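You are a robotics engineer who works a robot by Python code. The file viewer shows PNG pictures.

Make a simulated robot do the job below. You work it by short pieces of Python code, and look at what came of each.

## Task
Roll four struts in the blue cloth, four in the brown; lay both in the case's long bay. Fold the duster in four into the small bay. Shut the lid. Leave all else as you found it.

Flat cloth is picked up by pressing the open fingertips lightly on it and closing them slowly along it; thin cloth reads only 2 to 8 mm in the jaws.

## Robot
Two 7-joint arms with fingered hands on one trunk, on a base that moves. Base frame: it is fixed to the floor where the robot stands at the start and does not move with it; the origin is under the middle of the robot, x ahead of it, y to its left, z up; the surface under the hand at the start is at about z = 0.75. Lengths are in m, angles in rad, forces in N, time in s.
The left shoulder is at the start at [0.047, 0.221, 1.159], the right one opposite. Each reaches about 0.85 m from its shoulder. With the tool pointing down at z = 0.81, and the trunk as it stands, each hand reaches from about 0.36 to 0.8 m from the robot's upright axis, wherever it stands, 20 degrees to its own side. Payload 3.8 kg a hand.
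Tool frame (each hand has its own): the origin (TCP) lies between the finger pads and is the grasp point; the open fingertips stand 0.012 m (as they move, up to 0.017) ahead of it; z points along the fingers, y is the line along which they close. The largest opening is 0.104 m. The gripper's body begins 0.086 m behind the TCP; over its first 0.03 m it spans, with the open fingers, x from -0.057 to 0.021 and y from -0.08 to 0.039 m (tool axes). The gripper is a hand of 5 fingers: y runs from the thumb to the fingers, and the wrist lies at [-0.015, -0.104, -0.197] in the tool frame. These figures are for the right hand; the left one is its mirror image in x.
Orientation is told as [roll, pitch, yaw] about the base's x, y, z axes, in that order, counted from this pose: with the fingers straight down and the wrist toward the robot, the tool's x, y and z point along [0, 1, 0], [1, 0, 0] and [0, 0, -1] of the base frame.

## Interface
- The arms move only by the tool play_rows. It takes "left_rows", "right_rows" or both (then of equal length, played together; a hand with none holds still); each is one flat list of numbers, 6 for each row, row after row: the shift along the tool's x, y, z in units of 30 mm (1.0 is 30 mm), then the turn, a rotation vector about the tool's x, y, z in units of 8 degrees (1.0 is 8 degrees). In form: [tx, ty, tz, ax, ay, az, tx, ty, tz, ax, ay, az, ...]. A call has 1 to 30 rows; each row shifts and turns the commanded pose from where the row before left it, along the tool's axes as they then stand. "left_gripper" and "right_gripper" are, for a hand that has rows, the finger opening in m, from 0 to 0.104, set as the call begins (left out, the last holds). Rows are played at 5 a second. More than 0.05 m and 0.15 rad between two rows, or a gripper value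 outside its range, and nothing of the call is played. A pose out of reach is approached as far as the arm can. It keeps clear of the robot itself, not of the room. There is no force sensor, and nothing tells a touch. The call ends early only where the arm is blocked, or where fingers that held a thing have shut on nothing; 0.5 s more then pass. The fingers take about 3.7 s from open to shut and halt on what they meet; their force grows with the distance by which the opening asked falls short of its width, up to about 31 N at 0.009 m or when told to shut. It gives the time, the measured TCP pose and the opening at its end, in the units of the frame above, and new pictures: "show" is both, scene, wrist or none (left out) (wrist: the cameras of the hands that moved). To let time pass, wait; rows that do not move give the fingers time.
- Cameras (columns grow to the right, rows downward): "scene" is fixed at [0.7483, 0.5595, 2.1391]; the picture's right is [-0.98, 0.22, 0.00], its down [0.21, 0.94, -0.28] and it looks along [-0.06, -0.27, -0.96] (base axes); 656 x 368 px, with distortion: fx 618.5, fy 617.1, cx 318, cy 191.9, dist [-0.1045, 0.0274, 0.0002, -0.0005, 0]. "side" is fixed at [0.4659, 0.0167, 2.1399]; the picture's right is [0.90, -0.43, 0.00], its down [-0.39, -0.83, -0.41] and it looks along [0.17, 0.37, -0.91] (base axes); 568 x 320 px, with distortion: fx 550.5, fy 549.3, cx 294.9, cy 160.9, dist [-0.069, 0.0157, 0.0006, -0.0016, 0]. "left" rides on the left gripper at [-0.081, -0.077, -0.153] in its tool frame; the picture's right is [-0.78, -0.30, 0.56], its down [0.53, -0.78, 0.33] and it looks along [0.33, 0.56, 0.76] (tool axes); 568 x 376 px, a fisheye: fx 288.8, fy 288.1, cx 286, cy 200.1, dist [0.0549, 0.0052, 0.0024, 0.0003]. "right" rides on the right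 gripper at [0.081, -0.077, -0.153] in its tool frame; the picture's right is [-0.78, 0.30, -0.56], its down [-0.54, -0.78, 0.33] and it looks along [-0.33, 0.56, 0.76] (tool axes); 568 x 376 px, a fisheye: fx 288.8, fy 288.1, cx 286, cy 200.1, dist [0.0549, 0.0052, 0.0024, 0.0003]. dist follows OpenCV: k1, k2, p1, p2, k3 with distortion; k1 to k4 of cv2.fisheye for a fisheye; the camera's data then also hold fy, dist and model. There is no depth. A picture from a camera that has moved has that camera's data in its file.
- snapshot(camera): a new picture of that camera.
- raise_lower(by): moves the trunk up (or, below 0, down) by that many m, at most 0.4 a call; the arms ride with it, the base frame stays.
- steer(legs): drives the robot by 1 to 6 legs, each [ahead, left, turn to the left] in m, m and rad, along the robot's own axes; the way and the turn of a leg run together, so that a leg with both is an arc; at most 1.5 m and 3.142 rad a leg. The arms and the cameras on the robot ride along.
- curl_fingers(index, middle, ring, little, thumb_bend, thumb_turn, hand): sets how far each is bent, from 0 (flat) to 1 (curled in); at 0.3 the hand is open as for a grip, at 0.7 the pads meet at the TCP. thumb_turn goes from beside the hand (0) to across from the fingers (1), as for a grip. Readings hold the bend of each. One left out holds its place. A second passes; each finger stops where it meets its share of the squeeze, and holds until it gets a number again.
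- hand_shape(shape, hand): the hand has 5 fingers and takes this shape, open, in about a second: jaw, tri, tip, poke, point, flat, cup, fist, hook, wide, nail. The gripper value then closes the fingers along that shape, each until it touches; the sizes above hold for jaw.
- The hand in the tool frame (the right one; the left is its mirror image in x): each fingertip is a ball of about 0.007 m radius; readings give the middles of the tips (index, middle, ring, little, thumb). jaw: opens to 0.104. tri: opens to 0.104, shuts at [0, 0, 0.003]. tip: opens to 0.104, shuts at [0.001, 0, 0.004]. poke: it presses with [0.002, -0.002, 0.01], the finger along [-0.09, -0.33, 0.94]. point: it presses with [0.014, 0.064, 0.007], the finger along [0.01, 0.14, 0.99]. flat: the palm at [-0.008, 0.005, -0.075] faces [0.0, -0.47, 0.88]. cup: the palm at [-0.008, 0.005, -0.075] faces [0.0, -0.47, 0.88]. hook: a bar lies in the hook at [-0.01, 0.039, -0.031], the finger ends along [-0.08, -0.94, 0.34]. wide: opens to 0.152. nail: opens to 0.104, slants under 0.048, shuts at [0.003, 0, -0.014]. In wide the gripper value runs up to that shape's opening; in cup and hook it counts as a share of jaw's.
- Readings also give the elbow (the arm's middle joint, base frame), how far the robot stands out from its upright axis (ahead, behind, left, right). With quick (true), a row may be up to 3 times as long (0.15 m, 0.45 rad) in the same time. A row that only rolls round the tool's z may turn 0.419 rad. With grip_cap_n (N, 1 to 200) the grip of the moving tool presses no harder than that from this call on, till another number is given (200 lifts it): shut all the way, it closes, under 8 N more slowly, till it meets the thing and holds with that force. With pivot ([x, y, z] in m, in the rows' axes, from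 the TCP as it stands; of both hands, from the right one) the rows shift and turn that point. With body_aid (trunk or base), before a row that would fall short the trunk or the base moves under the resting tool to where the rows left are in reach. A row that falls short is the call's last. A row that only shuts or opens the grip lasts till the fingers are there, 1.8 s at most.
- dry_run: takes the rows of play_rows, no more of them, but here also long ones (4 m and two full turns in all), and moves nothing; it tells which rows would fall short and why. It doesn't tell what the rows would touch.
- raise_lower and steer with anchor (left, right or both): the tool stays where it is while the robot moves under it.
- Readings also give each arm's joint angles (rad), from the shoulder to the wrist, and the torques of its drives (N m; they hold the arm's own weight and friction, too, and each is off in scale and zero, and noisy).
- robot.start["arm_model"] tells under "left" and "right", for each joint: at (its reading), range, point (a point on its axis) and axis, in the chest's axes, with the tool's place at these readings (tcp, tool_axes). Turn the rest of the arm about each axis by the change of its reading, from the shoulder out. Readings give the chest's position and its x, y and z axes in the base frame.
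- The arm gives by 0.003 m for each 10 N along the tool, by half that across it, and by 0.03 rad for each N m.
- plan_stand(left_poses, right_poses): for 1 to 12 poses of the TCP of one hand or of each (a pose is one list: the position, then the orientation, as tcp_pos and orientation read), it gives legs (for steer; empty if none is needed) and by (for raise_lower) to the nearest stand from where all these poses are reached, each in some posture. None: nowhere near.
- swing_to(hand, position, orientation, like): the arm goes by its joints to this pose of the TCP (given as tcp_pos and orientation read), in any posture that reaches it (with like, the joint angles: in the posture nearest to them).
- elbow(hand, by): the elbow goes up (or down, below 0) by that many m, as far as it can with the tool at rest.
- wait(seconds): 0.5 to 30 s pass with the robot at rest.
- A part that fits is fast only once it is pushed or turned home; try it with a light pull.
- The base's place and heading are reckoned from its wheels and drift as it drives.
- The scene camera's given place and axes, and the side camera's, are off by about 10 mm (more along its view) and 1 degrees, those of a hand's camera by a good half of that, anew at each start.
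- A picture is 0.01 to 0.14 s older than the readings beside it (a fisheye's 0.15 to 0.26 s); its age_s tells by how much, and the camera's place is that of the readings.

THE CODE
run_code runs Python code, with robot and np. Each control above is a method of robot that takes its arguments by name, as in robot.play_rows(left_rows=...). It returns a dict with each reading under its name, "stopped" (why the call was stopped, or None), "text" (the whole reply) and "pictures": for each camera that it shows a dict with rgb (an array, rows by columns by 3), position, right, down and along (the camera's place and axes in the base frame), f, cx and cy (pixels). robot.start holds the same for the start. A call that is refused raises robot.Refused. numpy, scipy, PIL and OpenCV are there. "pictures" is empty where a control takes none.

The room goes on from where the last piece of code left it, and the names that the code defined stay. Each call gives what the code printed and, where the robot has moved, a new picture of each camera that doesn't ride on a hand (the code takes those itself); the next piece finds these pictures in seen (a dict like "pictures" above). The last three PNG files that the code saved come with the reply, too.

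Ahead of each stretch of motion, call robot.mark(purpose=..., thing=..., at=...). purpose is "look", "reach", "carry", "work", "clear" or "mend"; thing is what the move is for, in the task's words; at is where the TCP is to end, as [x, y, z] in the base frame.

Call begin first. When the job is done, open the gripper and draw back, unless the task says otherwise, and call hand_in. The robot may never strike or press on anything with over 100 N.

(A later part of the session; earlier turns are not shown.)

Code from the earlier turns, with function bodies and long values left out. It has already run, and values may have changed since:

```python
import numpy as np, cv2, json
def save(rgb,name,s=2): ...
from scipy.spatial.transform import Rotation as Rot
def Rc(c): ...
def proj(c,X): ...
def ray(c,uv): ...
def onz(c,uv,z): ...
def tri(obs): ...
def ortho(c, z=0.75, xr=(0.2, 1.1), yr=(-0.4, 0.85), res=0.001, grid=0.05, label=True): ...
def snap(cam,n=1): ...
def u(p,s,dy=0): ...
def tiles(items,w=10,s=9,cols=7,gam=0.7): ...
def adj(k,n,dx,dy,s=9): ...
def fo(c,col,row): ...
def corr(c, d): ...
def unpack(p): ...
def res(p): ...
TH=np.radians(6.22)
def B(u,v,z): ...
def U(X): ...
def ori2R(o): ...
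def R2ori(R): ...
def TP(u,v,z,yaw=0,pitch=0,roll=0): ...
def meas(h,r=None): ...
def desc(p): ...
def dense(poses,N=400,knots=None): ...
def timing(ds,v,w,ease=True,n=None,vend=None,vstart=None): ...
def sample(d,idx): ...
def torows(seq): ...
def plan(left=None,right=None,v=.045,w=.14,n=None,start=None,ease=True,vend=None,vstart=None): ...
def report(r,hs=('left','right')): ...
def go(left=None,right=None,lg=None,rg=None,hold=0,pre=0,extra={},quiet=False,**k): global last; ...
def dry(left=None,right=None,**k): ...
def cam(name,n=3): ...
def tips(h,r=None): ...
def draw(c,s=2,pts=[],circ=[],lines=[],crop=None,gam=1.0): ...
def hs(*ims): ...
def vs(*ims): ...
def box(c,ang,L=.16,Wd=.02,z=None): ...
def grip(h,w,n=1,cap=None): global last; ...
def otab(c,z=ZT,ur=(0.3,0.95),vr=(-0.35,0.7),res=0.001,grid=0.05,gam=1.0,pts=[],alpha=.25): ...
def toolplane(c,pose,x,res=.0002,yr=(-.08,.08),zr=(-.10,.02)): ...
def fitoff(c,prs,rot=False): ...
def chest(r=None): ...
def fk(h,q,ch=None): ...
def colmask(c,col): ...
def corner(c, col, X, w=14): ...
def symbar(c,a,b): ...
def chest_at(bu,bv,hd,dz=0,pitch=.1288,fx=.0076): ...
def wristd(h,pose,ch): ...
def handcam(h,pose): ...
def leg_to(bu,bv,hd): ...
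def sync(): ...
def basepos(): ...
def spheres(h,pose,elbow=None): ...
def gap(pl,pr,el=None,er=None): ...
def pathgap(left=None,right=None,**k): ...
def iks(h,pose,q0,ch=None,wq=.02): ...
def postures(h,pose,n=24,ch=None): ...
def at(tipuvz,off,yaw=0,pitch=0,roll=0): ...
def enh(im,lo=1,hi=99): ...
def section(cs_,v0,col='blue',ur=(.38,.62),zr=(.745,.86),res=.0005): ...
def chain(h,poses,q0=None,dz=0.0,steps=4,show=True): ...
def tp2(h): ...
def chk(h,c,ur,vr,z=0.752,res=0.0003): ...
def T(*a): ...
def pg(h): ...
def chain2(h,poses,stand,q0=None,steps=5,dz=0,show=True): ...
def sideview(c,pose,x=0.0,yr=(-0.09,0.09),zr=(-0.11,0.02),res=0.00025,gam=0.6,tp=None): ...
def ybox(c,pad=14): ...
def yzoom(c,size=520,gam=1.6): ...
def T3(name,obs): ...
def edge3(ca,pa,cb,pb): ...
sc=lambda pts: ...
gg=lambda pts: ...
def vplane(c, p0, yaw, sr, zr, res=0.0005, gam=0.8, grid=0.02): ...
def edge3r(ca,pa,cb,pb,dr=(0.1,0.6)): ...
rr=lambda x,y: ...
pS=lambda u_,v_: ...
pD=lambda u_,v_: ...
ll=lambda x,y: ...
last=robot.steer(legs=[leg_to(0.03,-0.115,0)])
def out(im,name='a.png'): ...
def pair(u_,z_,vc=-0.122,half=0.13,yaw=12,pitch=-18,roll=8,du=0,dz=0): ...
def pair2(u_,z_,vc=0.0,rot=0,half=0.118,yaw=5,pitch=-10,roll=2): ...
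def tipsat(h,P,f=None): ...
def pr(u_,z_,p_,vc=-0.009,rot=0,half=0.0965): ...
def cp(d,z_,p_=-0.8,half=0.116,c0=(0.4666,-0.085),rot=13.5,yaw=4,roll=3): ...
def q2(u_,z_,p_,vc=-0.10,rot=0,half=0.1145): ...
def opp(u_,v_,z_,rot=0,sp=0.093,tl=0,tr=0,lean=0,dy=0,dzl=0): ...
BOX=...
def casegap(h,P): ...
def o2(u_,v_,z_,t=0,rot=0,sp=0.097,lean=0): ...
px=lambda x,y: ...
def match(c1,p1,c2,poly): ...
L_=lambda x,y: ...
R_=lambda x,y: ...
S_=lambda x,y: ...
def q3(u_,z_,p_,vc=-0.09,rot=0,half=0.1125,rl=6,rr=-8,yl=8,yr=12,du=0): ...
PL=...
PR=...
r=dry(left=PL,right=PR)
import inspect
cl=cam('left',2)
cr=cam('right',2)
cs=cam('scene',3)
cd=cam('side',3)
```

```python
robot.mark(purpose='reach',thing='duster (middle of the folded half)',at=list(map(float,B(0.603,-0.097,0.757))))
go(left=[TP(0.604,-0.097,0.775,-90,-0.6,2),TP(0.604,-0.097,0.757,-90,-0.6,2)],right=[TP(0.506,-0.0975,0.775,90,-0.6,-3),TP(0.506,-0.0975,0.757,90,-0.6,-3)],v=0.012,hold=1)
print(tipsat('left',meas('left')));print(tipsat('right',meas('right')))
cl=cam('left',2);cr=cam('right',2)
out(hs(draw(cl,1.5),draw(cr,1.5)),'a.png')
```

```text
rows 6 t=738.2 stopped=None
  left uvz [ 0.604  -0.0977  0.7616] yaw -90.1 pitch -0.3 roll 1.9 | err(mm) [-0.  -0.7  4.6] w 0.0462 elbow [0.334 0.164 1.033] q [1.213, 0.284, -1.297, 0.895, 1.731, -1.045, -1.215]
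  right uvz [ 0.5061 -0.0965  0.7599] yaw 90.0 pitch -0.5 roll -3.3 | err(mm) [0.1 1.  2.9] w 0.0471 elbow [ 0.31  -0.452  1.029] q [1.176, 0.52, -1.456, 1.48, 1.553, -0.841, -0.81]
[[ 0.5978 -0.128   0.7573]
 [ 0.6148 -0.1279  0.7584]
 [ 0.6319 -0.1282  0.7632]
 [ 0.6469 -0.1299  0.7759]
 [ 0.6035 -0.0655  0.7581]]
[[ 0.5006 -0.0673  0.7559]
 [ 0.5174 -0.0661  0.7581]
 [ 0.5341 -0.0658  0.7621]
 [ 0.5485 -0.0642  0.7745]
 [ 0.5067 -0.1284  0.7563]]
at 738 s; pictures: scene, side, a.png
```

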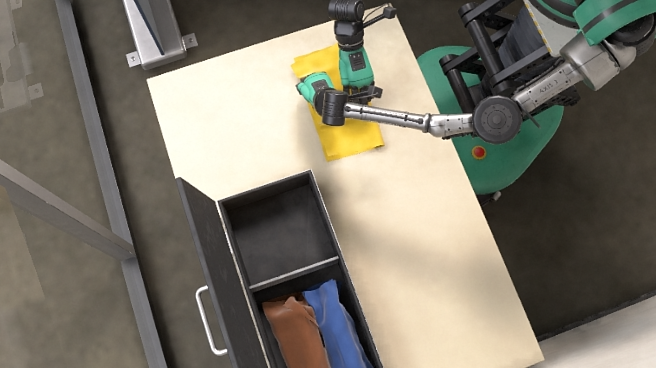

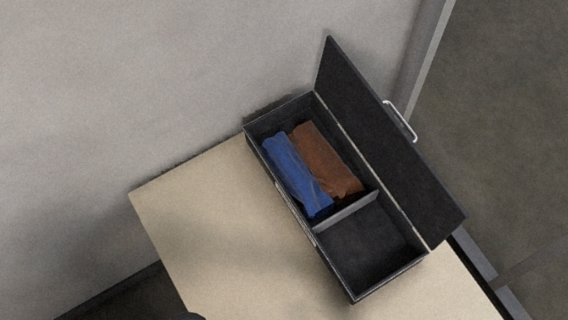

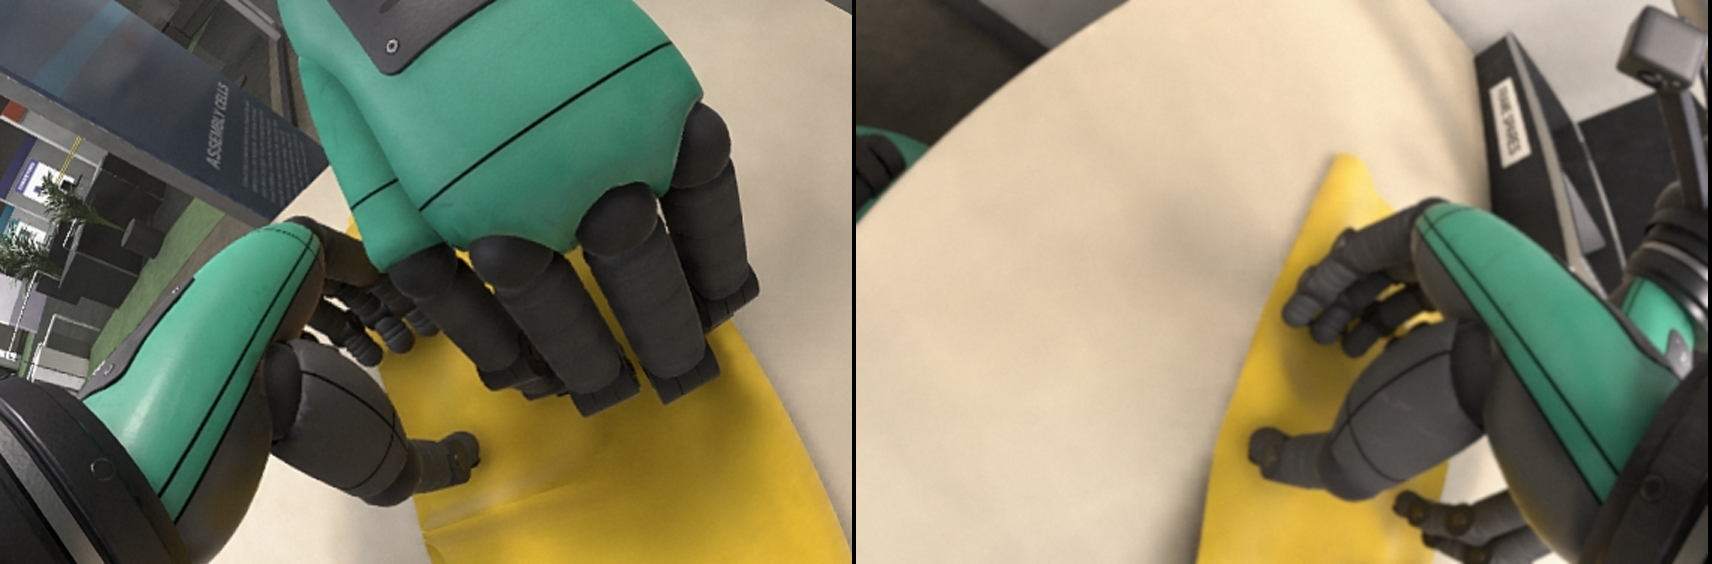

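```python
cs0=cam('scene',4)
robot.mark(purpose='reach',thing='duster (pinch both layers)',at=list(map(float,B(0.604,-0.097,0.757))))
go(left=[TP(0.604,-0.097,0.757,-90,-0.6,2)],right=[TP(0.506,-0.0975,0.7565,90,-0.6,-3)],lg=0.0,rg=0.0,n=4,hold=5,extra={'grip_cap_n':20})
print(pg('left'),pg('right'))
print(tipsat('left',meas('left')));print(tipsat('right',meas('right')))
cl=cam('left',2);cr=cam('right',2);cs=cam('scene',4)
out(hs(draw(cl,1.5),draw(cr,1.5)),'a.png')
out(hs(otab(cs0,0.752,(0.45,0.68),(-0.27,0.08),0.0004,0.02,gam=1.6),otab(cs,0.752,(0.45,0.68),(-0.27,0.08),0.0004,0.02,gam=1.6)),'b.png')
```

```text
rows 9 t=742.6 stopped=None
  left uvz [ 0.6049 -0.0981  0.7616] yaw -90.1 pitch -0.7 roll 2.3 | err(mm) [ 0.9 -1.1  4.6] w 0.0 elbow [0.333 0.165 1.032] q [1.21, 0.288, -1.293, 0.902, 1.731, -1.038, -1.218]
  right uvz [ 0.5074 -0.0951  0.7607] yaw 90.0 pitch -0.8 roll -3.5 | err(mm) [1.4 2.4 4.2] w 0.0 elbow [ 0.31  -0.452  1.029] q [1.176, 0.518, -1.452, 1.477, 1.555, -0.838, -0.813]
(np.float64(0.0132), np.float64(0.0124)) (np.float64(0.0135), np.float64(0.0135))
[[ 0.5976 -0.0999  0.7566]
 [ 0.6124 -0.0991  0.758 ]
 [ 0.6322 -0.0986  0.7631]
 [ 0.6467 -0.0998  0.7751]
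 [ 0.6026 -0.0867  0.7585]]
[[ 0.5017 -0.0911  0.7556]
 [ 0.5189 -0.0911  0.7574]
 [ 0.5354 -0.0947  0.7621]
 [ 0.5497 -0.0935  0.7746]
 [ 0.5094 -0.1046  0.7582]]
at 743 s; pictures: scene, side, a.png, b.png
```

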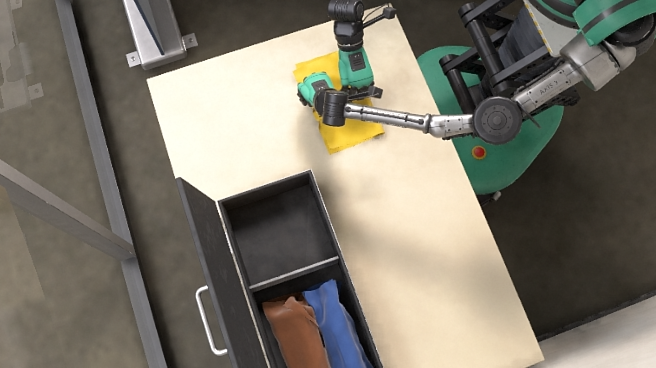

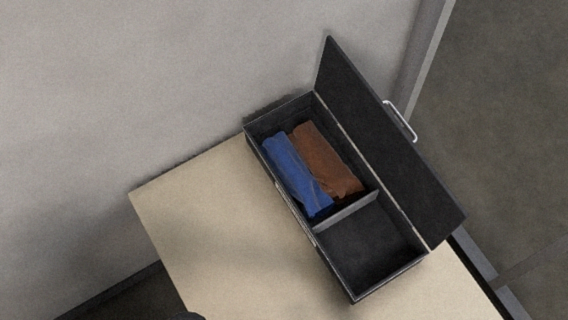

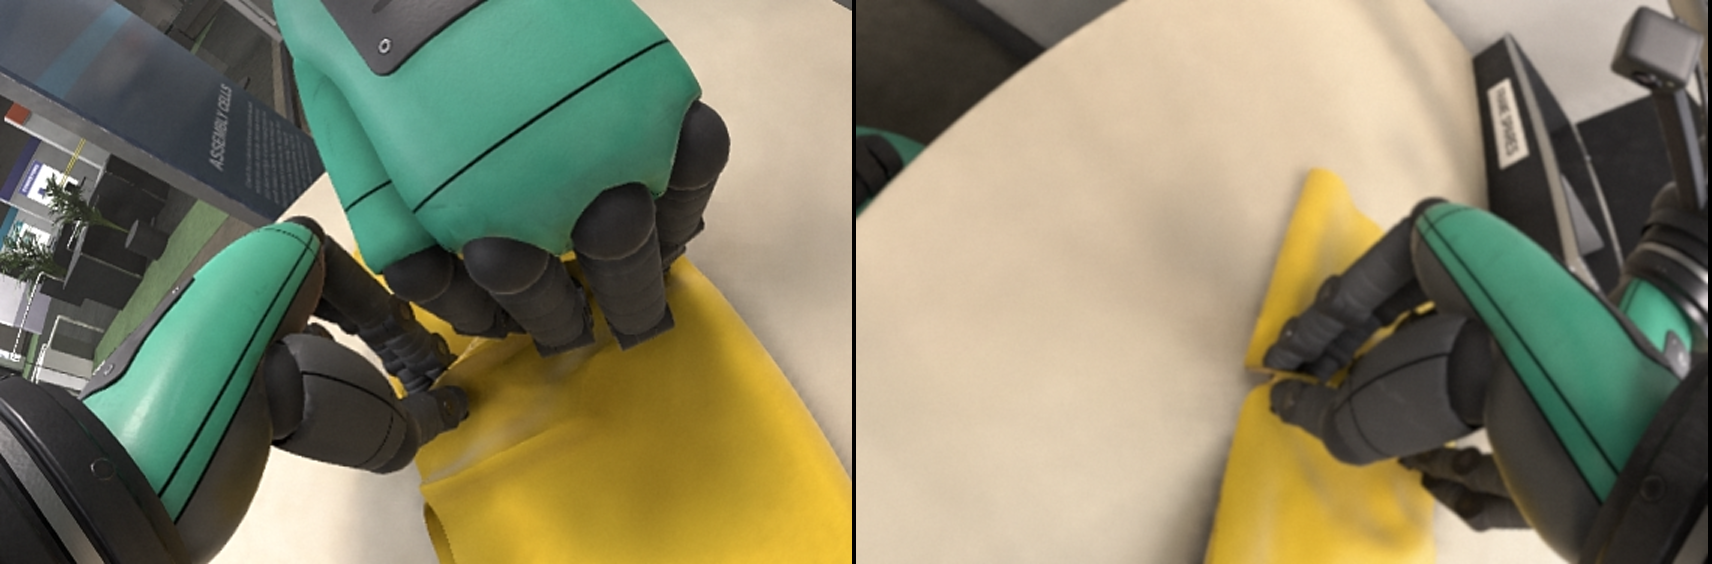

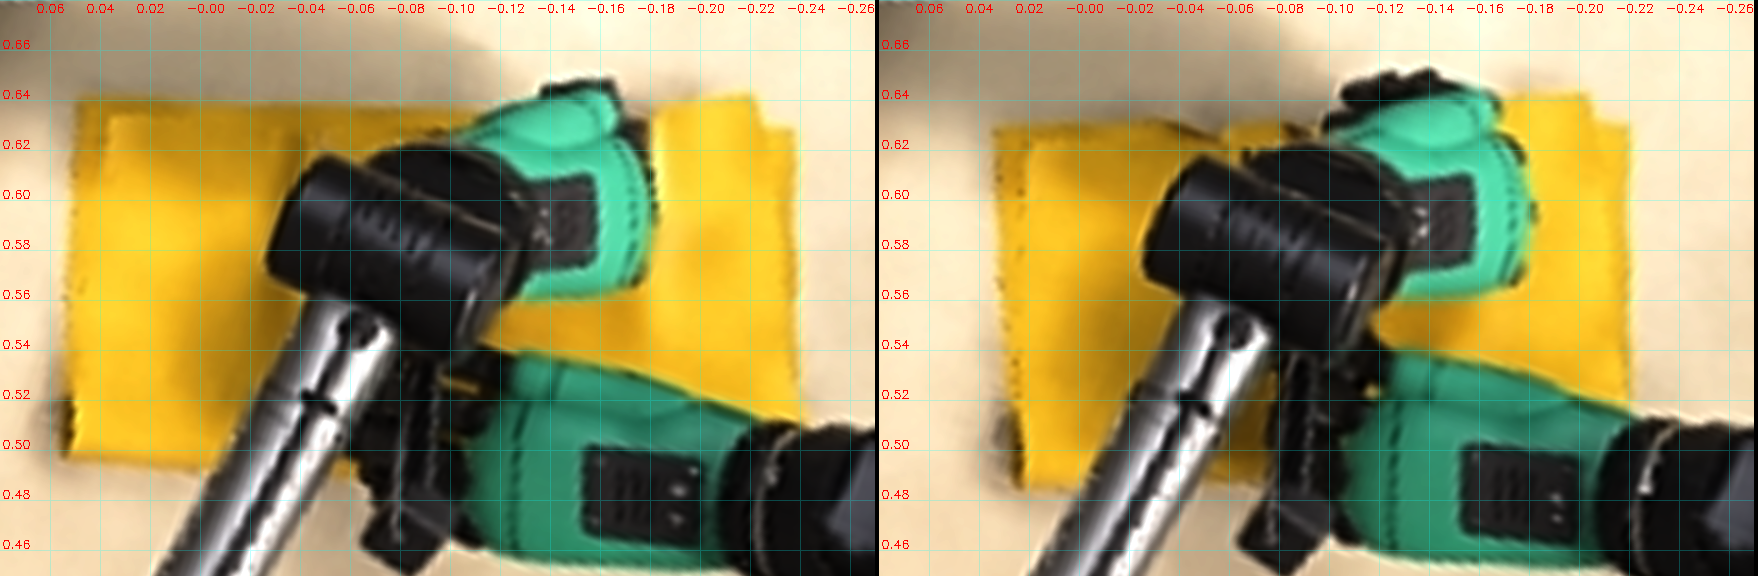

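```python
robot.mark(purpose='work',thing='duster (second fold: lift its middle)',at=list(map(float,B(0.604,-0.097,0.80))))
go(left=[TP(0.604,-0.097,0.765,-90,-0.6,2)],right=[TP(0.506,-0.0975,0.765,90,-0.6,-3)],n=3,hold=1,quiet=True)
print(pg('left'),pg('right'))
go(left=[TP(0.604,-0.097,0.80,-90,-0.6,2)],right=[TP(0.507,-0.0975,0.80,90,-0.6,-3)],n=4)
print(pg('left'),pg('right'))
cl=cam('left',2);cr=cam('right',2);cs=cam('scene',4)
out(hs(draw(cl,1.5),draw(cr,1.5)),'a.png')
out(otab(cs,0.752,(0.45,0.68),(-0.27,0.08),0.0004,0.02,gam=1.6),'b.png')
```

```text
(np.float64(0.0139), np.float64(0.0124)) (np.float64(0.0133), np.float64(0.0132))
rows 4 t=744.8 stopped=None
  left uvz [ 0.604  -0.0967  0.7986] yaw -90.1 pitch -0.5 roll 2.0 | err(mm) [-0.   0.3 -1.4] w 0.0 elbow [0.337 0.181 1.048] q [1.267, 0.346, -1.311, 1.014, 1.742, -1.068, -1.127]
  right uvz [ 0.5081 -0.0967  0.7994] yaw 90.0 pitch -0.5 roll -3.2 | err(mm) [ 1.1  0.8 -0.6] w 0.0 elbow [ 0.313 -0.461  1.044] q [1.227, 0.55, -1.422, 1.553, 1.557, -0.902, -0.747]
(np.float64(0.0139), np.float64(0.0124)) (np.float64(0.0126), np.float64(0.0125))
at 745 s; pictures: scene, side, a.png, b.png
```

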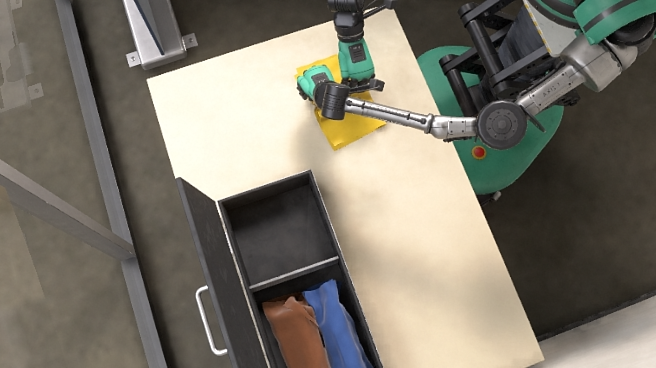

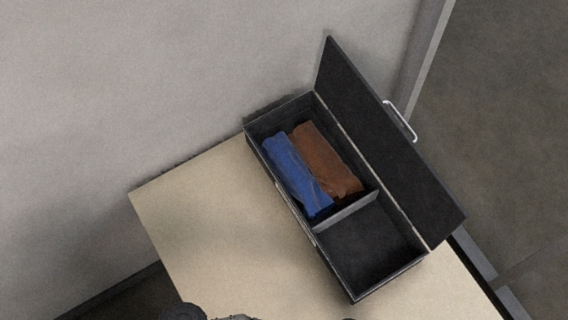

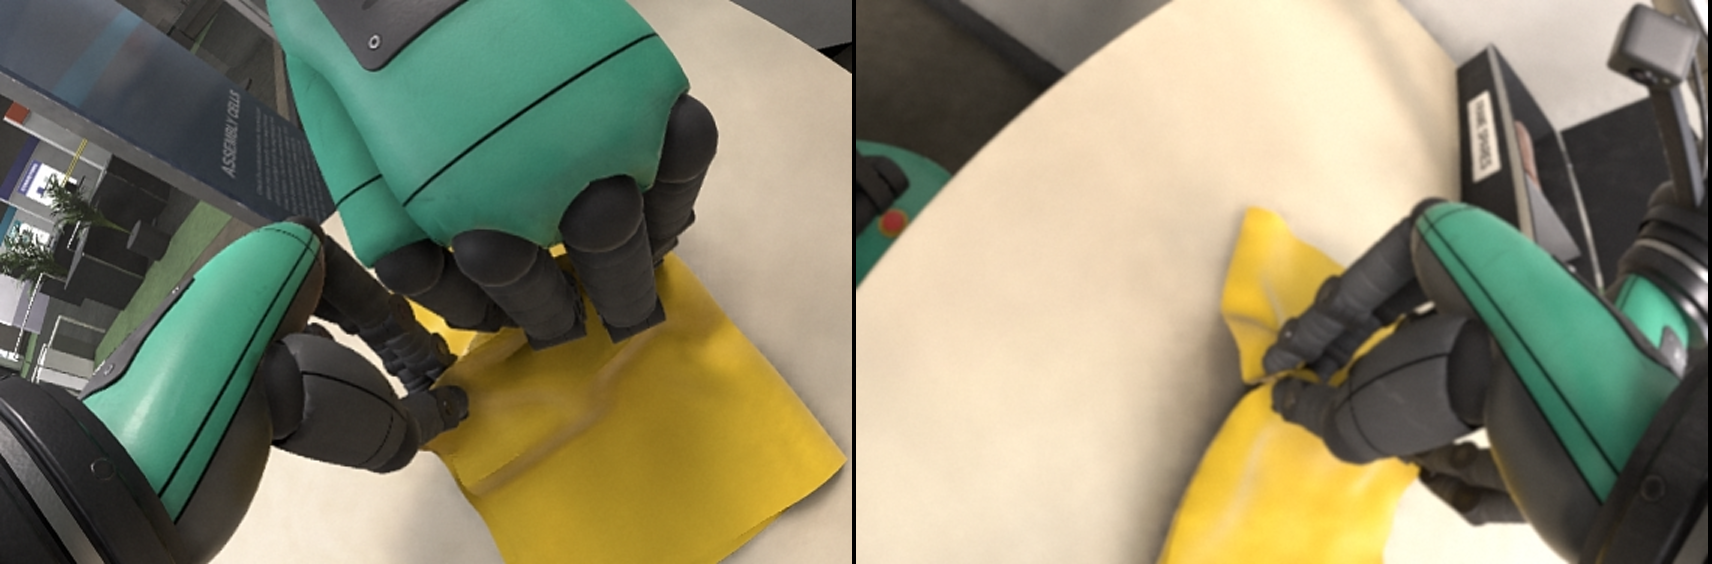

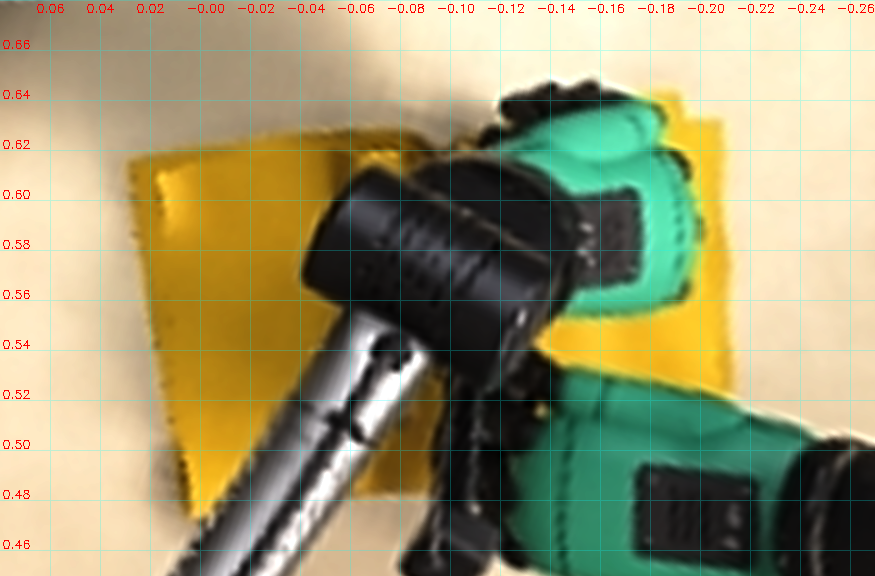

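```python
robot.mark(purpose='work',thing='duster (second fold: lift until the leaves hang together)',at=list(map(float,B(0.604,-0.097,0.90))))
Lp=[TP(0.604,-0.097,0.85,-90,-0.6,2),TP(0.604,-0.097,0.905,-90,-0.6,2)]
Rp=[TP(0.508,-0.0975,0.85,90,-0.6,-3),TP(0.508,-0.0975,0.905,90,-0.6,-3)]
print(dry(left=Lp,right=Rp)['text'][:300])
go(left=Lp,right=Rp,v=0.012,hold=2)
print(pg('left'),pg('right'))
cl=cam('left',2);cr=cam('right',2);cs=cam('scene',4)
out(hs(draw(cl,1.5),draw(cr,1.5)),'a.png')
out(draw(cs,5,crop=(260,10,440,180),gam=1.3),'b.png')
```

```text
5 rows: every row is in reach
left fingertips at the last pose, as now bent (base frame): [[0.605, -0.035, 0.9], [0.62, -0.031, 0.9], [0.639, -0.028, 0.905], [0.654, -0.028, 0.918], [0.607, -0.02, 0.901]]
right fingertips at the last pose, as now bent (base frame): [[0.51, -0.038, 0.9], [0.527, -0.036, 0.901], [0.544, -0.038, 0.906], [0.558, -0.035, 0.919], [0.519, -0.05, 0.902]]
every row is in reach
left fingertips at the last pose, as now bent (base frame): [[0.605, -0.035, 0.9], [0.62, -0.031, 0.9], [0.639, -0.028, 0.905], [0.654, -0.028, 0.918], [0.607, -0.02, 0.901]]
right fingertips at the last pose, as now bent (base frame): [[0.51, -0.038, 0.9], [0.527, -0.036, 0.90
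rows 11 t=747.2 stopped=None
  left uvz [ 0.6044 -0.0969  0.9039] yaw -90.1 pitch -0.5 roll 1.9 | err(mm) [ 0.4  0.1 -1.1] w 0.0 elbow [0.345 0.201 1.091] q [1.415, 0.415, -1.276, 1.169, 1.765, -1.194, -0.96]
  right uvz [ 0.5088 -0.0974  0.904 ] yaw 90.0 pitch -0.5 roll -3.2 | err(mm) [ 0.8  0.1 -1. ] w 0.0 elbow [ 0.323 -0.473  1.085] q [1.379, 0.592, -1.342, 1.674, 1.627, -1.058, -0.618]
(np.float64(0.0139), np.float64(0.0124)) (np.float64(0.0126), np.float64(0.0125))
at 748 s; pictures: scene, side, a.png, b.png
```

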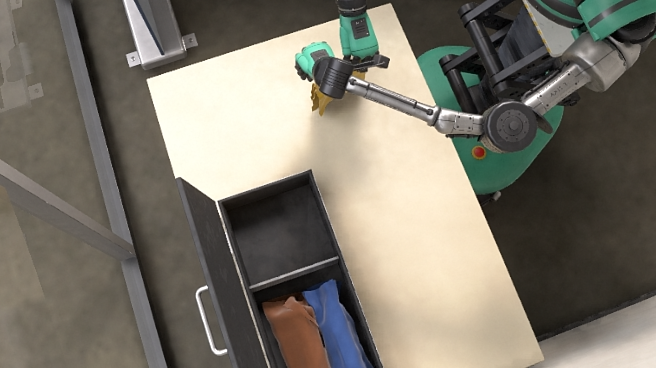

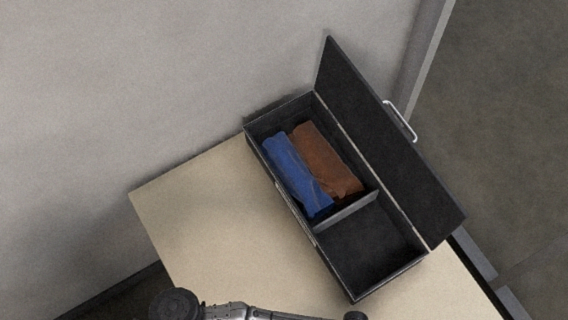

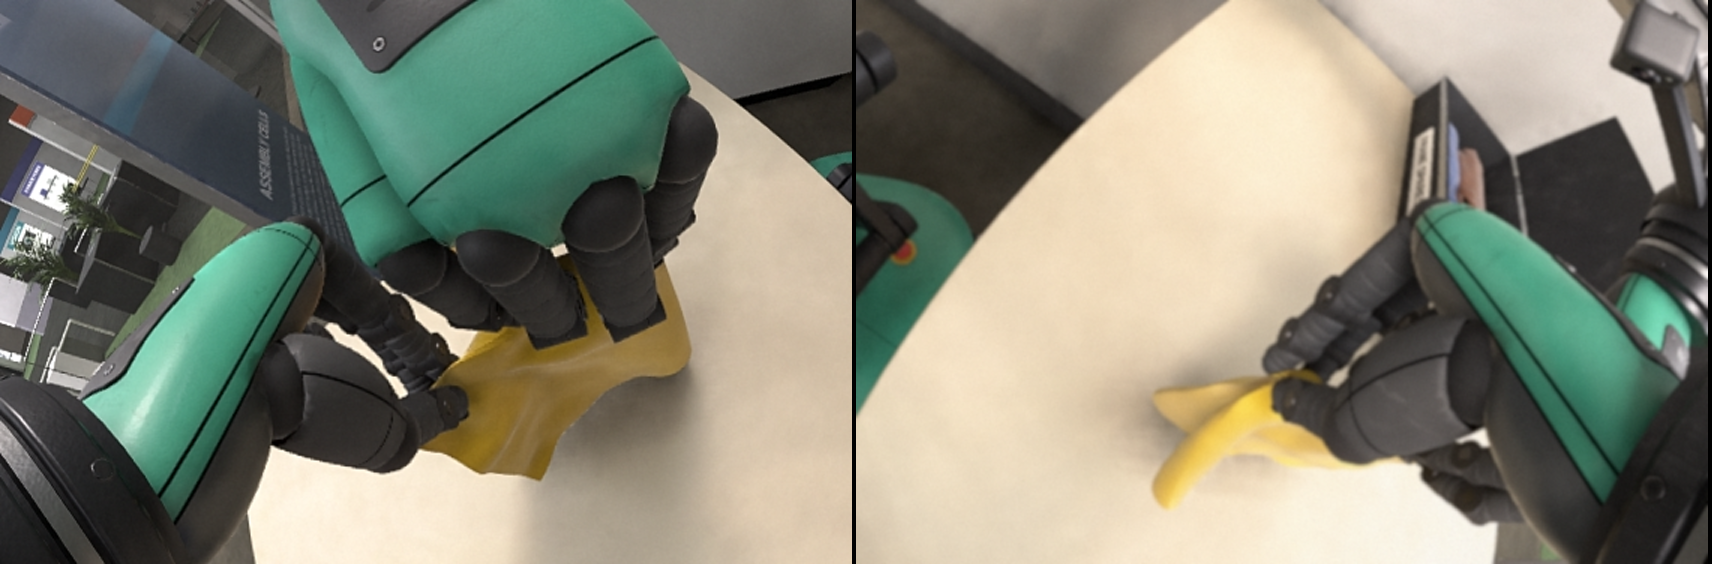

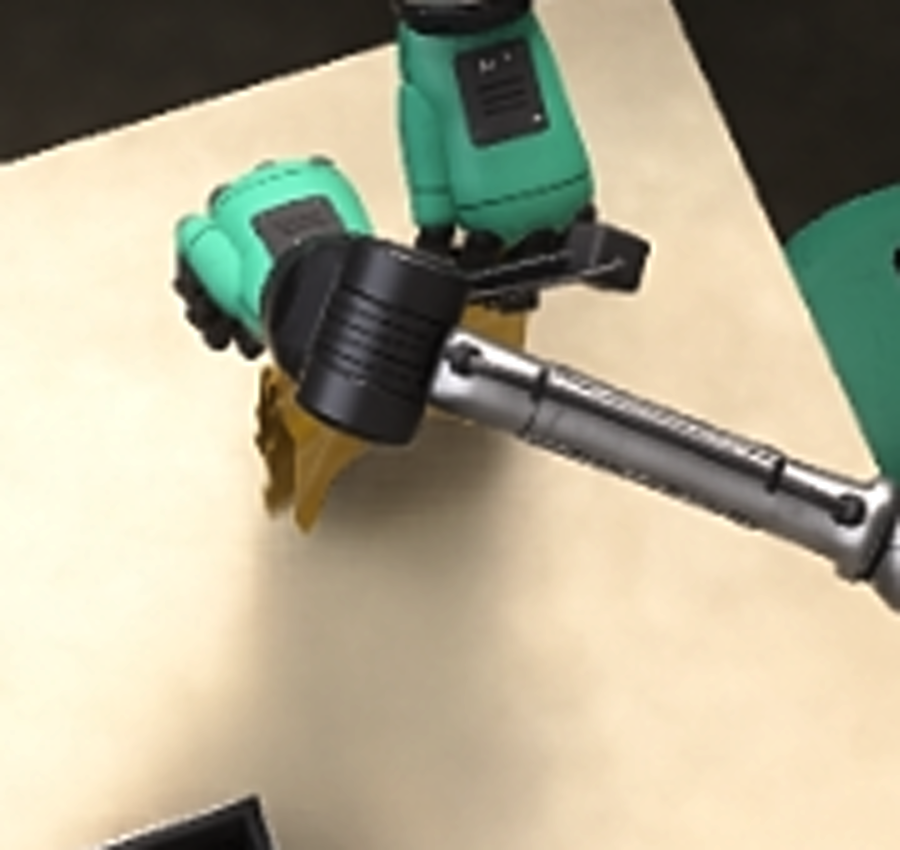

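```python
out(hs(draw(cl,4,crop=(260,160,490,340),gam=0.9),draw(cr,4,crop=(170,210,410,360),gam=1.6)),'a.png')
try:
    T3('left leaf far corner',[(cl,(360,318.5)),(cs,(260+305/5,10+530/5))])
    T3('left leaf near corner',[(cl,(458,246)),(cr,(199,265))])
except Exception as e: print(e)
print(U(cl['position']),U(cr['position']))
```

```text
left leaf far corner [ 0.6197 -0.0534  0.7848] [[ 0.6  0.5]
 [-0.2 -0.2]]
left leaf near corner [ 0.5053 -0.0814  0.7273] [[ 0.2 -0. ]
 [ 0.1  0.2]]
[ 0.5192 -0.0173  1.056 ] [ 0.4209 -0.173   1.0453]
at 748 s; pictures: a.png
```

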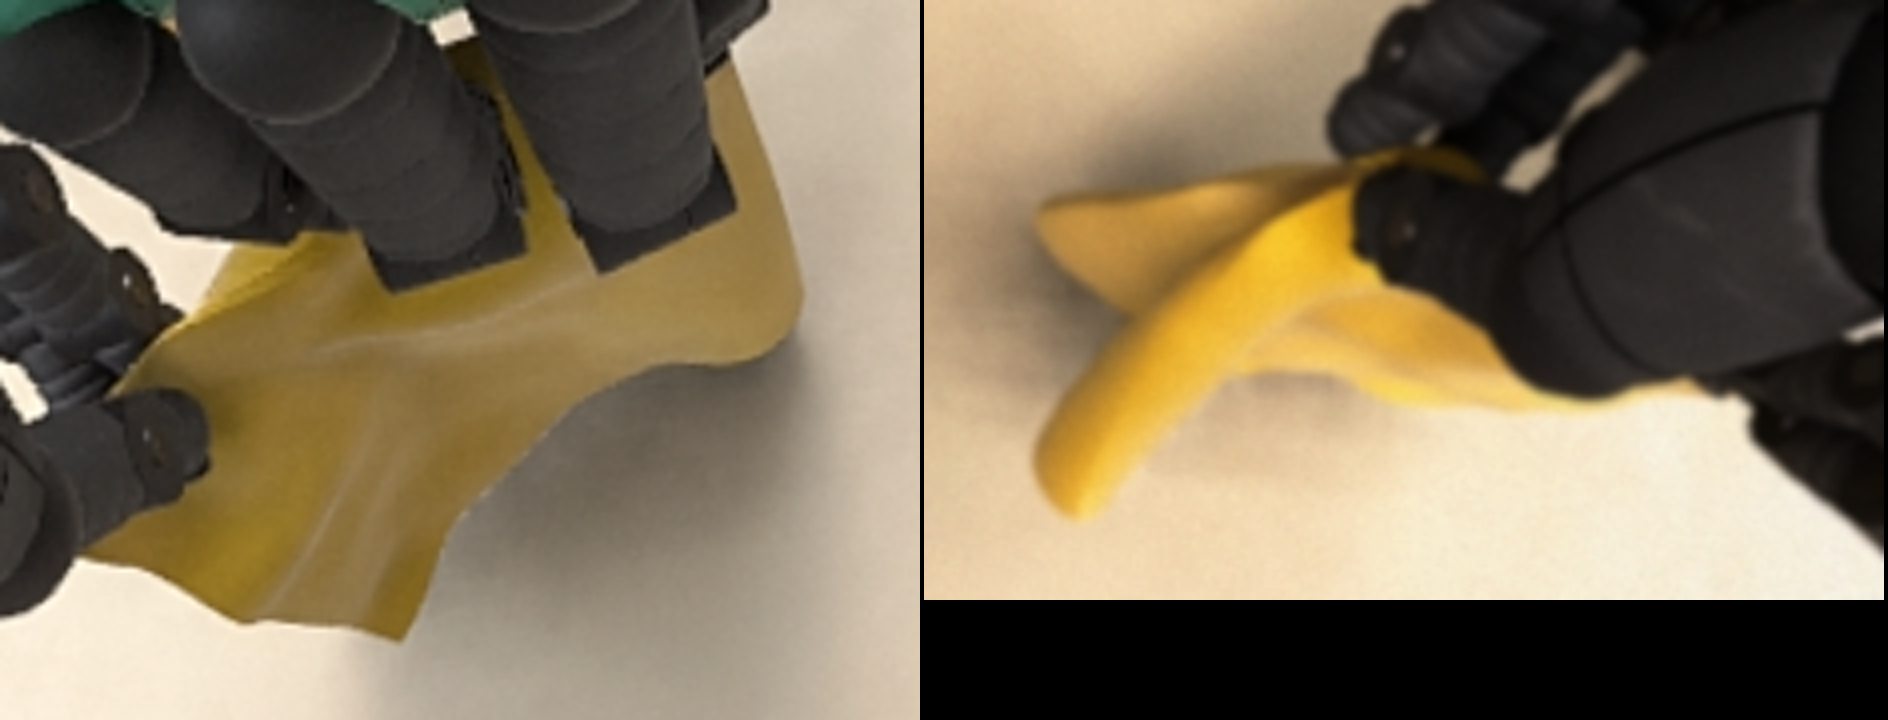

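```python
import traceback
print(BOX)
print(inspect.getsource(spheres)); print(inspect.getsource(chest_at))
def oo(u_,v_,z_,t=0,rot=0,sp=0.096,lean=0): return opp(u_,v_,z_,rot=rot,sp=sp,tl=2+t,tr=3+t,lean=lean-0.6)
def tostand(P,s_from,s_to):
    # pose given in the world when robot at s_to -> same body-relative pose when robot at s_from
    def Tm(s): return B(s[0],s[1],0),Rot.from_euler('z',np.radians(s[2])+TH).as_matrix()
    p1,R1=Tm(s_to);p0,R0=Tm(s_from)
    return (p0+R0@R1.T@(P[0]-p1),R0@R1.T@P[1])
s0=(0.0286,-0.111,0.4)
for s1 in [(0.15,0.15,-8),(0.15,0.13,-6),(0.15,0.10,0),(0.15,0.17,-12)]:
    print('stand',s1)
    W=[oo(0.789,-0.03,0.93,12),oo(0.789,0.05,0.895,12),oo(0.789,0.15,0.865,12),oo(0.789,0.19,0.82,12),oo(0.789,0.22,0.792,12),oo(0.789,0.22,0.90,12)]
    for i,h in enumerate(('left','right')):
        w0,q=chain2(h,[tostand(W[0][i],s0,s1)],s0)
        chain2(h,[w[i] for w in W],s1,q0=q)
for w in W: print(gap(*w),casegap('left',w[0]),casegap('right',w[1]))
```

```text
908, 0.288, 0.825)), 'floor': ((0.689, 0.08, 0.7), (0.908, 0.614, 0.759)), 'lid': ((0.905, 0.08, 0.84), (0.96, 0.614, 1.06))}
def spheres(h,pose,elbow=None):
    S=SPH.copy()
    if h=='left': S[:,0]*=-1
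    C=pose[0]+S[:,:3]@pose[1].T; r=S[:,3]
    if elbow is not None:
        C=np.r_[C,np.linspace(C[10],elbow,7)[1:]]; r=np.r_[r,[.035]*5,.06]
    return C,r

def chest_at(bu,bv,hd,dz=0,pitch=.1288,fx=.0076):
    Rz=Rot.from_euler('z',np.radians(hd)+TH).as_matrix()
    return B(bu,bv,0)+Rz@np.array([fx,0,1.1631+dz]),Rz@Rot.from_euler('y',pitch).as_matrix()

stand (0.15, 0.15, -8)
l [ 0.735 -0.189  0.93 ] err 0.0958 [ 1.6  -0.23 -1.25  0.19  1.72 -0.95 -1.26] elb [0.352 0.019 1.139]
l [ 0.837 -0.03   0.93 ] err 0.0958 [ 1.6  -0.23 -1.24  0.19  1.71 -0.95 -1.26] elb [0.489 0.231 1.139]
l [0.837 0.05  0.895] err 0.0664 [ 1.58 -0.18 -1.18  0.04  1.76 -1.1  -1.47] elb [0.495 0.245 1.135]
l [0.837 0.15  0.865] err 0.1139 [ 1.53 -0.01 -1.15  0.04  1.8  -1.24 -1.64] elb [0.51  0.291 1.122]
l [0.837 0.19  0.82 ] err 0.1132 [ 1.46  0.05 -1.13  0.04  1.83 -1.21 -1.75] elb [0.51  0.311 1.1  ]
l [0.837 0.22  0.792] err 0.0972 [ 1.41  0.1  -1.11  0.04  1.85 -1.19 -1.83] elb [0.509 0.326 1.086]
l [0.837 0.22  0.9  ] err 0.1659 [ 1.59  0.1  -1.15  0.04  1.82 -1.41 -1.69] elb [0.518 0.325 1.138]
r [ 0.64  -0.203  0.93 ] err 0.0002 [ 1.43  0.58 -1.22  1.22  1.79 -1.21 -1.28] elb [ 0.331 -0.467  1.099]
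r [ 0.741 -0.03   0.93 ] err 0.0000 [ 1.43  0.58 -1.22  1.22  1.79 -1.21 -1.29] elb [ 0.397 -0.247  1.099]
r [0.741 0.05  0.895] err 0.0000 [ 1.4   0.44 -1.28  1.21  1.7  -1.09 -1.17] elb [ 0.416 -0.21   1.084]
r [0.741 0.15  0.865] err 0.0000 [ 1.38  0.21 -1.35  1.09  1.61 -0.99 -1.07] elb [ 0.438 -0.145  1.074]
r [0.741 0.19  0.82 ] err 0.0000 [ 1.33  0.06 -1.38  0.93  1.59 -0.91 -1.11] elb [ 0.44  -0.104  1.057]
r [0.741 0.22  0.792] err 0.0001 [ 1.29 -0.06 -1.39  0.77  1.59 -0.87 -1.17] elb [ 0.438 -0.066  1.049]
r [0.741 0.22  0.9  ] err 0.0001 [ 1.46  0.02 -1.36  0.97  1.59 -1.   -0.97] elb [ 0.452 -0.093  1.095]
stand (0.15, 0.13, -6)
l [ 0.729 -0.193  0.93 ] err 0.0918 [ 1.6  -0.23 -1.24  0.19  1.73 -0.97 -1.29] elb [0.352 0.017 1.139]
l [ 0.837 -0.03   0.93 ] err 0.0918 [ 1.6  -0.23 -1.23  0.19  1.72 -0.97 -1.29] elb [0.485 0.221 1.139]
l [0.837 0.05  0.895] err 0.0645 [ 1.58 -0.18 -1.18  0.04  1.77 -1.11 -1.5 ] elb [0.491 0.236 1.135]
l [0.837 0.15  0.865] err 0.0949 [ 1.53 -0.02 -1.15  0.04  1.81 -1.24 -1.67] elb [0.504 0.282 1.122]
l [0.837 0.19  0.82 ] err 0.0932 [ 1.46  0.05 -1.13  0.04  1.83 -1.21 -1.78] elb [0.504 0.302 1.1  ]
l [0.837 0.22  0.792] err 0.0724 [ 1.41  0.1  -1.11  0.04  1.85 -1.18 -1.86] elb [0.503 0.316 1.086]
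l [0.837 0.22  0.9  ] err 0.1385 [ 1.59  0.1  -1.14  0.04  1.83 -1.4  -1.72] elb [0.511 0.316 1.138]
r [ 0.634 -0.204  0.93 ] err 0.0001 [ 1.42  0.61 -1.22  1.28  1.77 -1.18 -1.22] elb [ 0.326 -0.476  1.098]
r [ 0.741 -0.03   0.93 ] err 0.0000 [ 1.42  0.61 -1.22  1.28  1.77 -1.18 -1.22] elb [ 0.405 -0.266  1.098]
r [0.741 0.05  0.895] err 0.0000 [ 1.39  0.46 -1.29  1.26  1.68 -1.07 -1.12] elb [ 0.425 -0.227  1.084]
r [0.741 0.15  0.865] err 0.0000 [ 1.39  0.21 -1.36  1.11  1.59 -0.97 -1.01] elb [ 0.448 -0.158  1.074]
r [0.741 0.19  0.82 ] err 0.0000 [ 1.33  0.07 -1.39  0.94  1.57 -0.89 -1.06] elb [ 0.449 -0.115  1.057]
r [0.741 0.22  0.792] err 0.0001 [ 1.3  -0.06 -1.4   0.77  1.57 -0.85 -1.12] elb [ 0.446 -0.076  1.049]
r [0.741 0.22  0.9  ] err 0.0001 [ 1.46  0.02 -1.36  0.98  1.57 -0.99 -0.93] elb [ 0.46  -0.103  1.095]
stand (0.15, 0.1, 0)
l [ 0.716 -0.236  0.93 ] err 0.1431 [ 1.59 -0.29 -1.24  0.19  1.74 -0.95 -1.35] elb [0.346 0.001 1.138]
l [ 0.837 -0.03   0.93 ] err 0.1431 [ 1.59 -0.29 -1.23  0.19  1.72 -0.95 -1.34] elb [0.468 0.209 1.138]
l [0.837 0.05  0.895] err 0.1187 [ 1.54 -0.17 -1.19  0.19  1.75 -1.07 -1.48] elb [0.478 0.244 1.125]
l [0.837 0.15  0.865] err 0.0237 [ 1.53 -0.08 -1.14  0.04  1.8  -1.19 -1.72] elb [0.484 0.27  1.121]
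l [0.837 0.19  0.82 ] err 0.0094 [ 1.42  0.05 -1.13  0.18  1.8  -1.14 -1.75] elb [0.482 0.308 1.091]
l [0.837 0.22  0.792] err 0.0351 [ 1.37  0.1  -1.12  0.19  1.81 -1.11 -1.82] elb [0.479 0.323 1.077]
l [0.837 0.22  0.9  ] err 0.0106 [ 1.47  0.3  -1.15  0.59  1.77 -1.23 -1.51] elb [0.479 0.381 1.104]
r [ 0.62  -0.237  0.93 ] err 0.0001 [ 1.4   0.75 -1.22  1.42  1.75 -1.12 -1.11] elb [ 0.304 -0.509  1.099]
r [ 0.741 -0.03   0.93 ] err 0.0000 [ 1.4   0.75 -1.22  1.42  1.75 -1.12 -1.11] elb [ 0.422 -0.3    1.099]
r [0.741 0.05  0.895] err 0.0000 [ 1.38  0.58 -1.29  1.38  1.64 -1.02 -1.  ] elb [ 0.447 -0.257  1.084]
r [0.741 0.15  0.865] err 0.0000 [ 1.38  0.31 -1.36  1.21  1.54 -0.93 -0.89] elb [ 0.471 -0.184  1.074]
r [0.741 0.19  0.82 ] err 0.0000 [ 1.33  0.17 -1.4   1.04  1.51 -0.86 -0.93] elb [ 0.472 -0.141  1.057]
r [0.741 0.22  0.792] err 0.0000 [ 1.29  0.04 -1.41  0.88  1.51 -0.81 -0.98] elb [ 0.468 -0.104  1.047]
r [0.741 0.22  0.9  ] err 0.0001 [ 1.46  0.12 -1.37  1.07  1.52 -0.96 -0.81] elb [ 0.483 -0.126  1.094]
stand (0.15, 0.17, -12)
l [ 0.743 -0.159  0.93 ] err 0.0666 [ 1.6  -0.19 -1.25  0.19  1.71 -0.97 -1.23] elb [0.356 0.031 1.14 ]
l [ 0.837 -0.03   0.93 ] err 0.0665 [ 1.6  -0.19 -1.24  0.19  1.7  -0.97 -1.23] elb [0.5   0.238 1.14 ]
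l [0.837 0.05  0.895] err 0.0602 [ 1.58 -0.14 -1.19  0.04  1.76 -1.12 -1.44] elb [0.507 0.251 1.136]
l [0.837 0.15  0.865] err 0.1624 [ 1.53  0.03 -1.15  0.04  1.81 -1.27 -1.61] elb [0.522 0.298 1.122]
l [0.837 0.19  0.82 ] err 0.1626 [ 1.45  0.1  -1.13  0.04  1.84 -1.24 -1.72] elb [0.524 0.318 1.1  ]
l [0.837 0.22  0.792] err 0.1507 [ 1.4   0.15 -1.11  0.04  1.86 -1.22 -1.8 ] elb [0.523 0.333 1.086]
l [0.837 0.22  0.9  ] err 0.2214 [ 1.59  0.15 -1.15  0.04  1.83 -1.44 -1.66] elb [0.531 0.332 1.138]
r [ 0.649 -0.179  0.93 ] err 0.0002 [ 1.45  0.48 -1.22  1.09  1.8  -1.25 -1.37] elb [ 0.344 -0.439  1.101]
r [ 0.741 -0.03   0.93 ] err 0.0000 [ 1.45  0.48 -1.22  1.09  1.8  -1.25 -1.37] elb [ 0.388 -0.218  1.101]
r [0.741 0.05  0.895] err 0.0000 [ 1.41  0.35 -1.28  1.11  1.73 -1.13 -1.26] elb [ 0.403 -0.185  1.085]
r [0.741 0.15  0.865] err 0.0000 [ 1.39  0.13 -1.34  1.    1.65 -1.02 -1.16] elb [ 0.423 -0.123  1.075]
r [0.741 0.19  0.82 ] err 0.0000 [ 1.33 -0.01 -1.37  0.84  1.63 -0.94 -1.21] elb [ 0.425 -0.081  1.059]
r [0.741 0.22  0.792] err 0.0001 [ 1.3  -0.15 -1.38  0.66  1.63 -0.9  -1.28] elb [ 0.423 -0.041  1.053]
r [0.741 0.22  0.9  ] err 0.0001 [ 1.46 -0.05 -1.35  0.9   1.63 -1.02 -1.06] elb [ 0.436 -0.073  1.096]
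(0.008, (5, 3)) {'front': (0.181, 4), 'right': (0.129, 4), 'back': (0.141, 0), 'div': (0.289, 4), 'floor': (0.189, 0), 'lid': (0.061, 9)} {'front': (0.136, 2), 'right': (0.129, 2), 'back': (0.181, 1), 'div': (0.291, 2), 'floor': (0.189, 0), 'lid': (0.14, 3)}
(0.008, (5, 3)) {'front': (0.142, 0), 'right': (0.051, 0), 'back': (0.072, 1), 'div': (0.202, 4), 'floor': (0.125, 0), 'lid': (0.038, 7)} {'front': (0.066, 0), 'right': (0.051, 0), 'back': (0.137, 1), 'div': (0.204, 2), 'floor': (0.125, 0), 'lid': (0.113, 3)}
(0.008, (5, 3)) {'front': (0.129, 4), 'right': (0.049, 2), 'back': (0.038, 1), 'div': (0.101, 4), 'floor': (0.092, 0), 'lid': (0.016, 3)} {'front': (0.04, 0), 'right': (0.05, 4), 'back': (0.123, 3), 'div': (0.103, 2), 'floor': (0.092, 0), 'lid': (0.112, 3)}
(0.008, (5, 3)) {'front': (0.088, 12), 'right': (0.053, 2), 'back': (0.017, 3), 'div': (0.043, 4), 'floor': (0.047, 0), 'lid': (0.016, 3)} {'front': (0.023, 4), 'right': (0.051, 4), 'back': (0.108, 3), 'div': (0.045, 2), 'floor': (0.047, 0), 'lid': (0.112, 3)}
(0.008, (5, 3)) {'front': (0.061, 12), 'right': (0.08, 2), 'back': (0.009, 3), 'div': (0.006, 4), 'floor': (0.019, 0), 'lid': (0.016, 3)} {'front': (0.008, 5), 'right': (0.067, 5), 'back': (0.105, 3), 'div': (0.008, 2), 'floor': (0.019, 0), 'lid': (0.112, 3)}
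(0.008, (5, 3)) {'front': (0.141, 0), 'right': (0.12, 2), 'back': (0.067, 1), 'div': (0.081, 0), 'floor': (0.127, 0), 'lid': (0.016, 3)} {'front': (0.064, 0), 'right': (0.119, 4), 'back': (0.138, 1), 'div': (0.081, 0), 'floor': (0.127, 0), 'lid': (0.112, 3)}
at 748 s; pictures: none, as the robot has not moved
```

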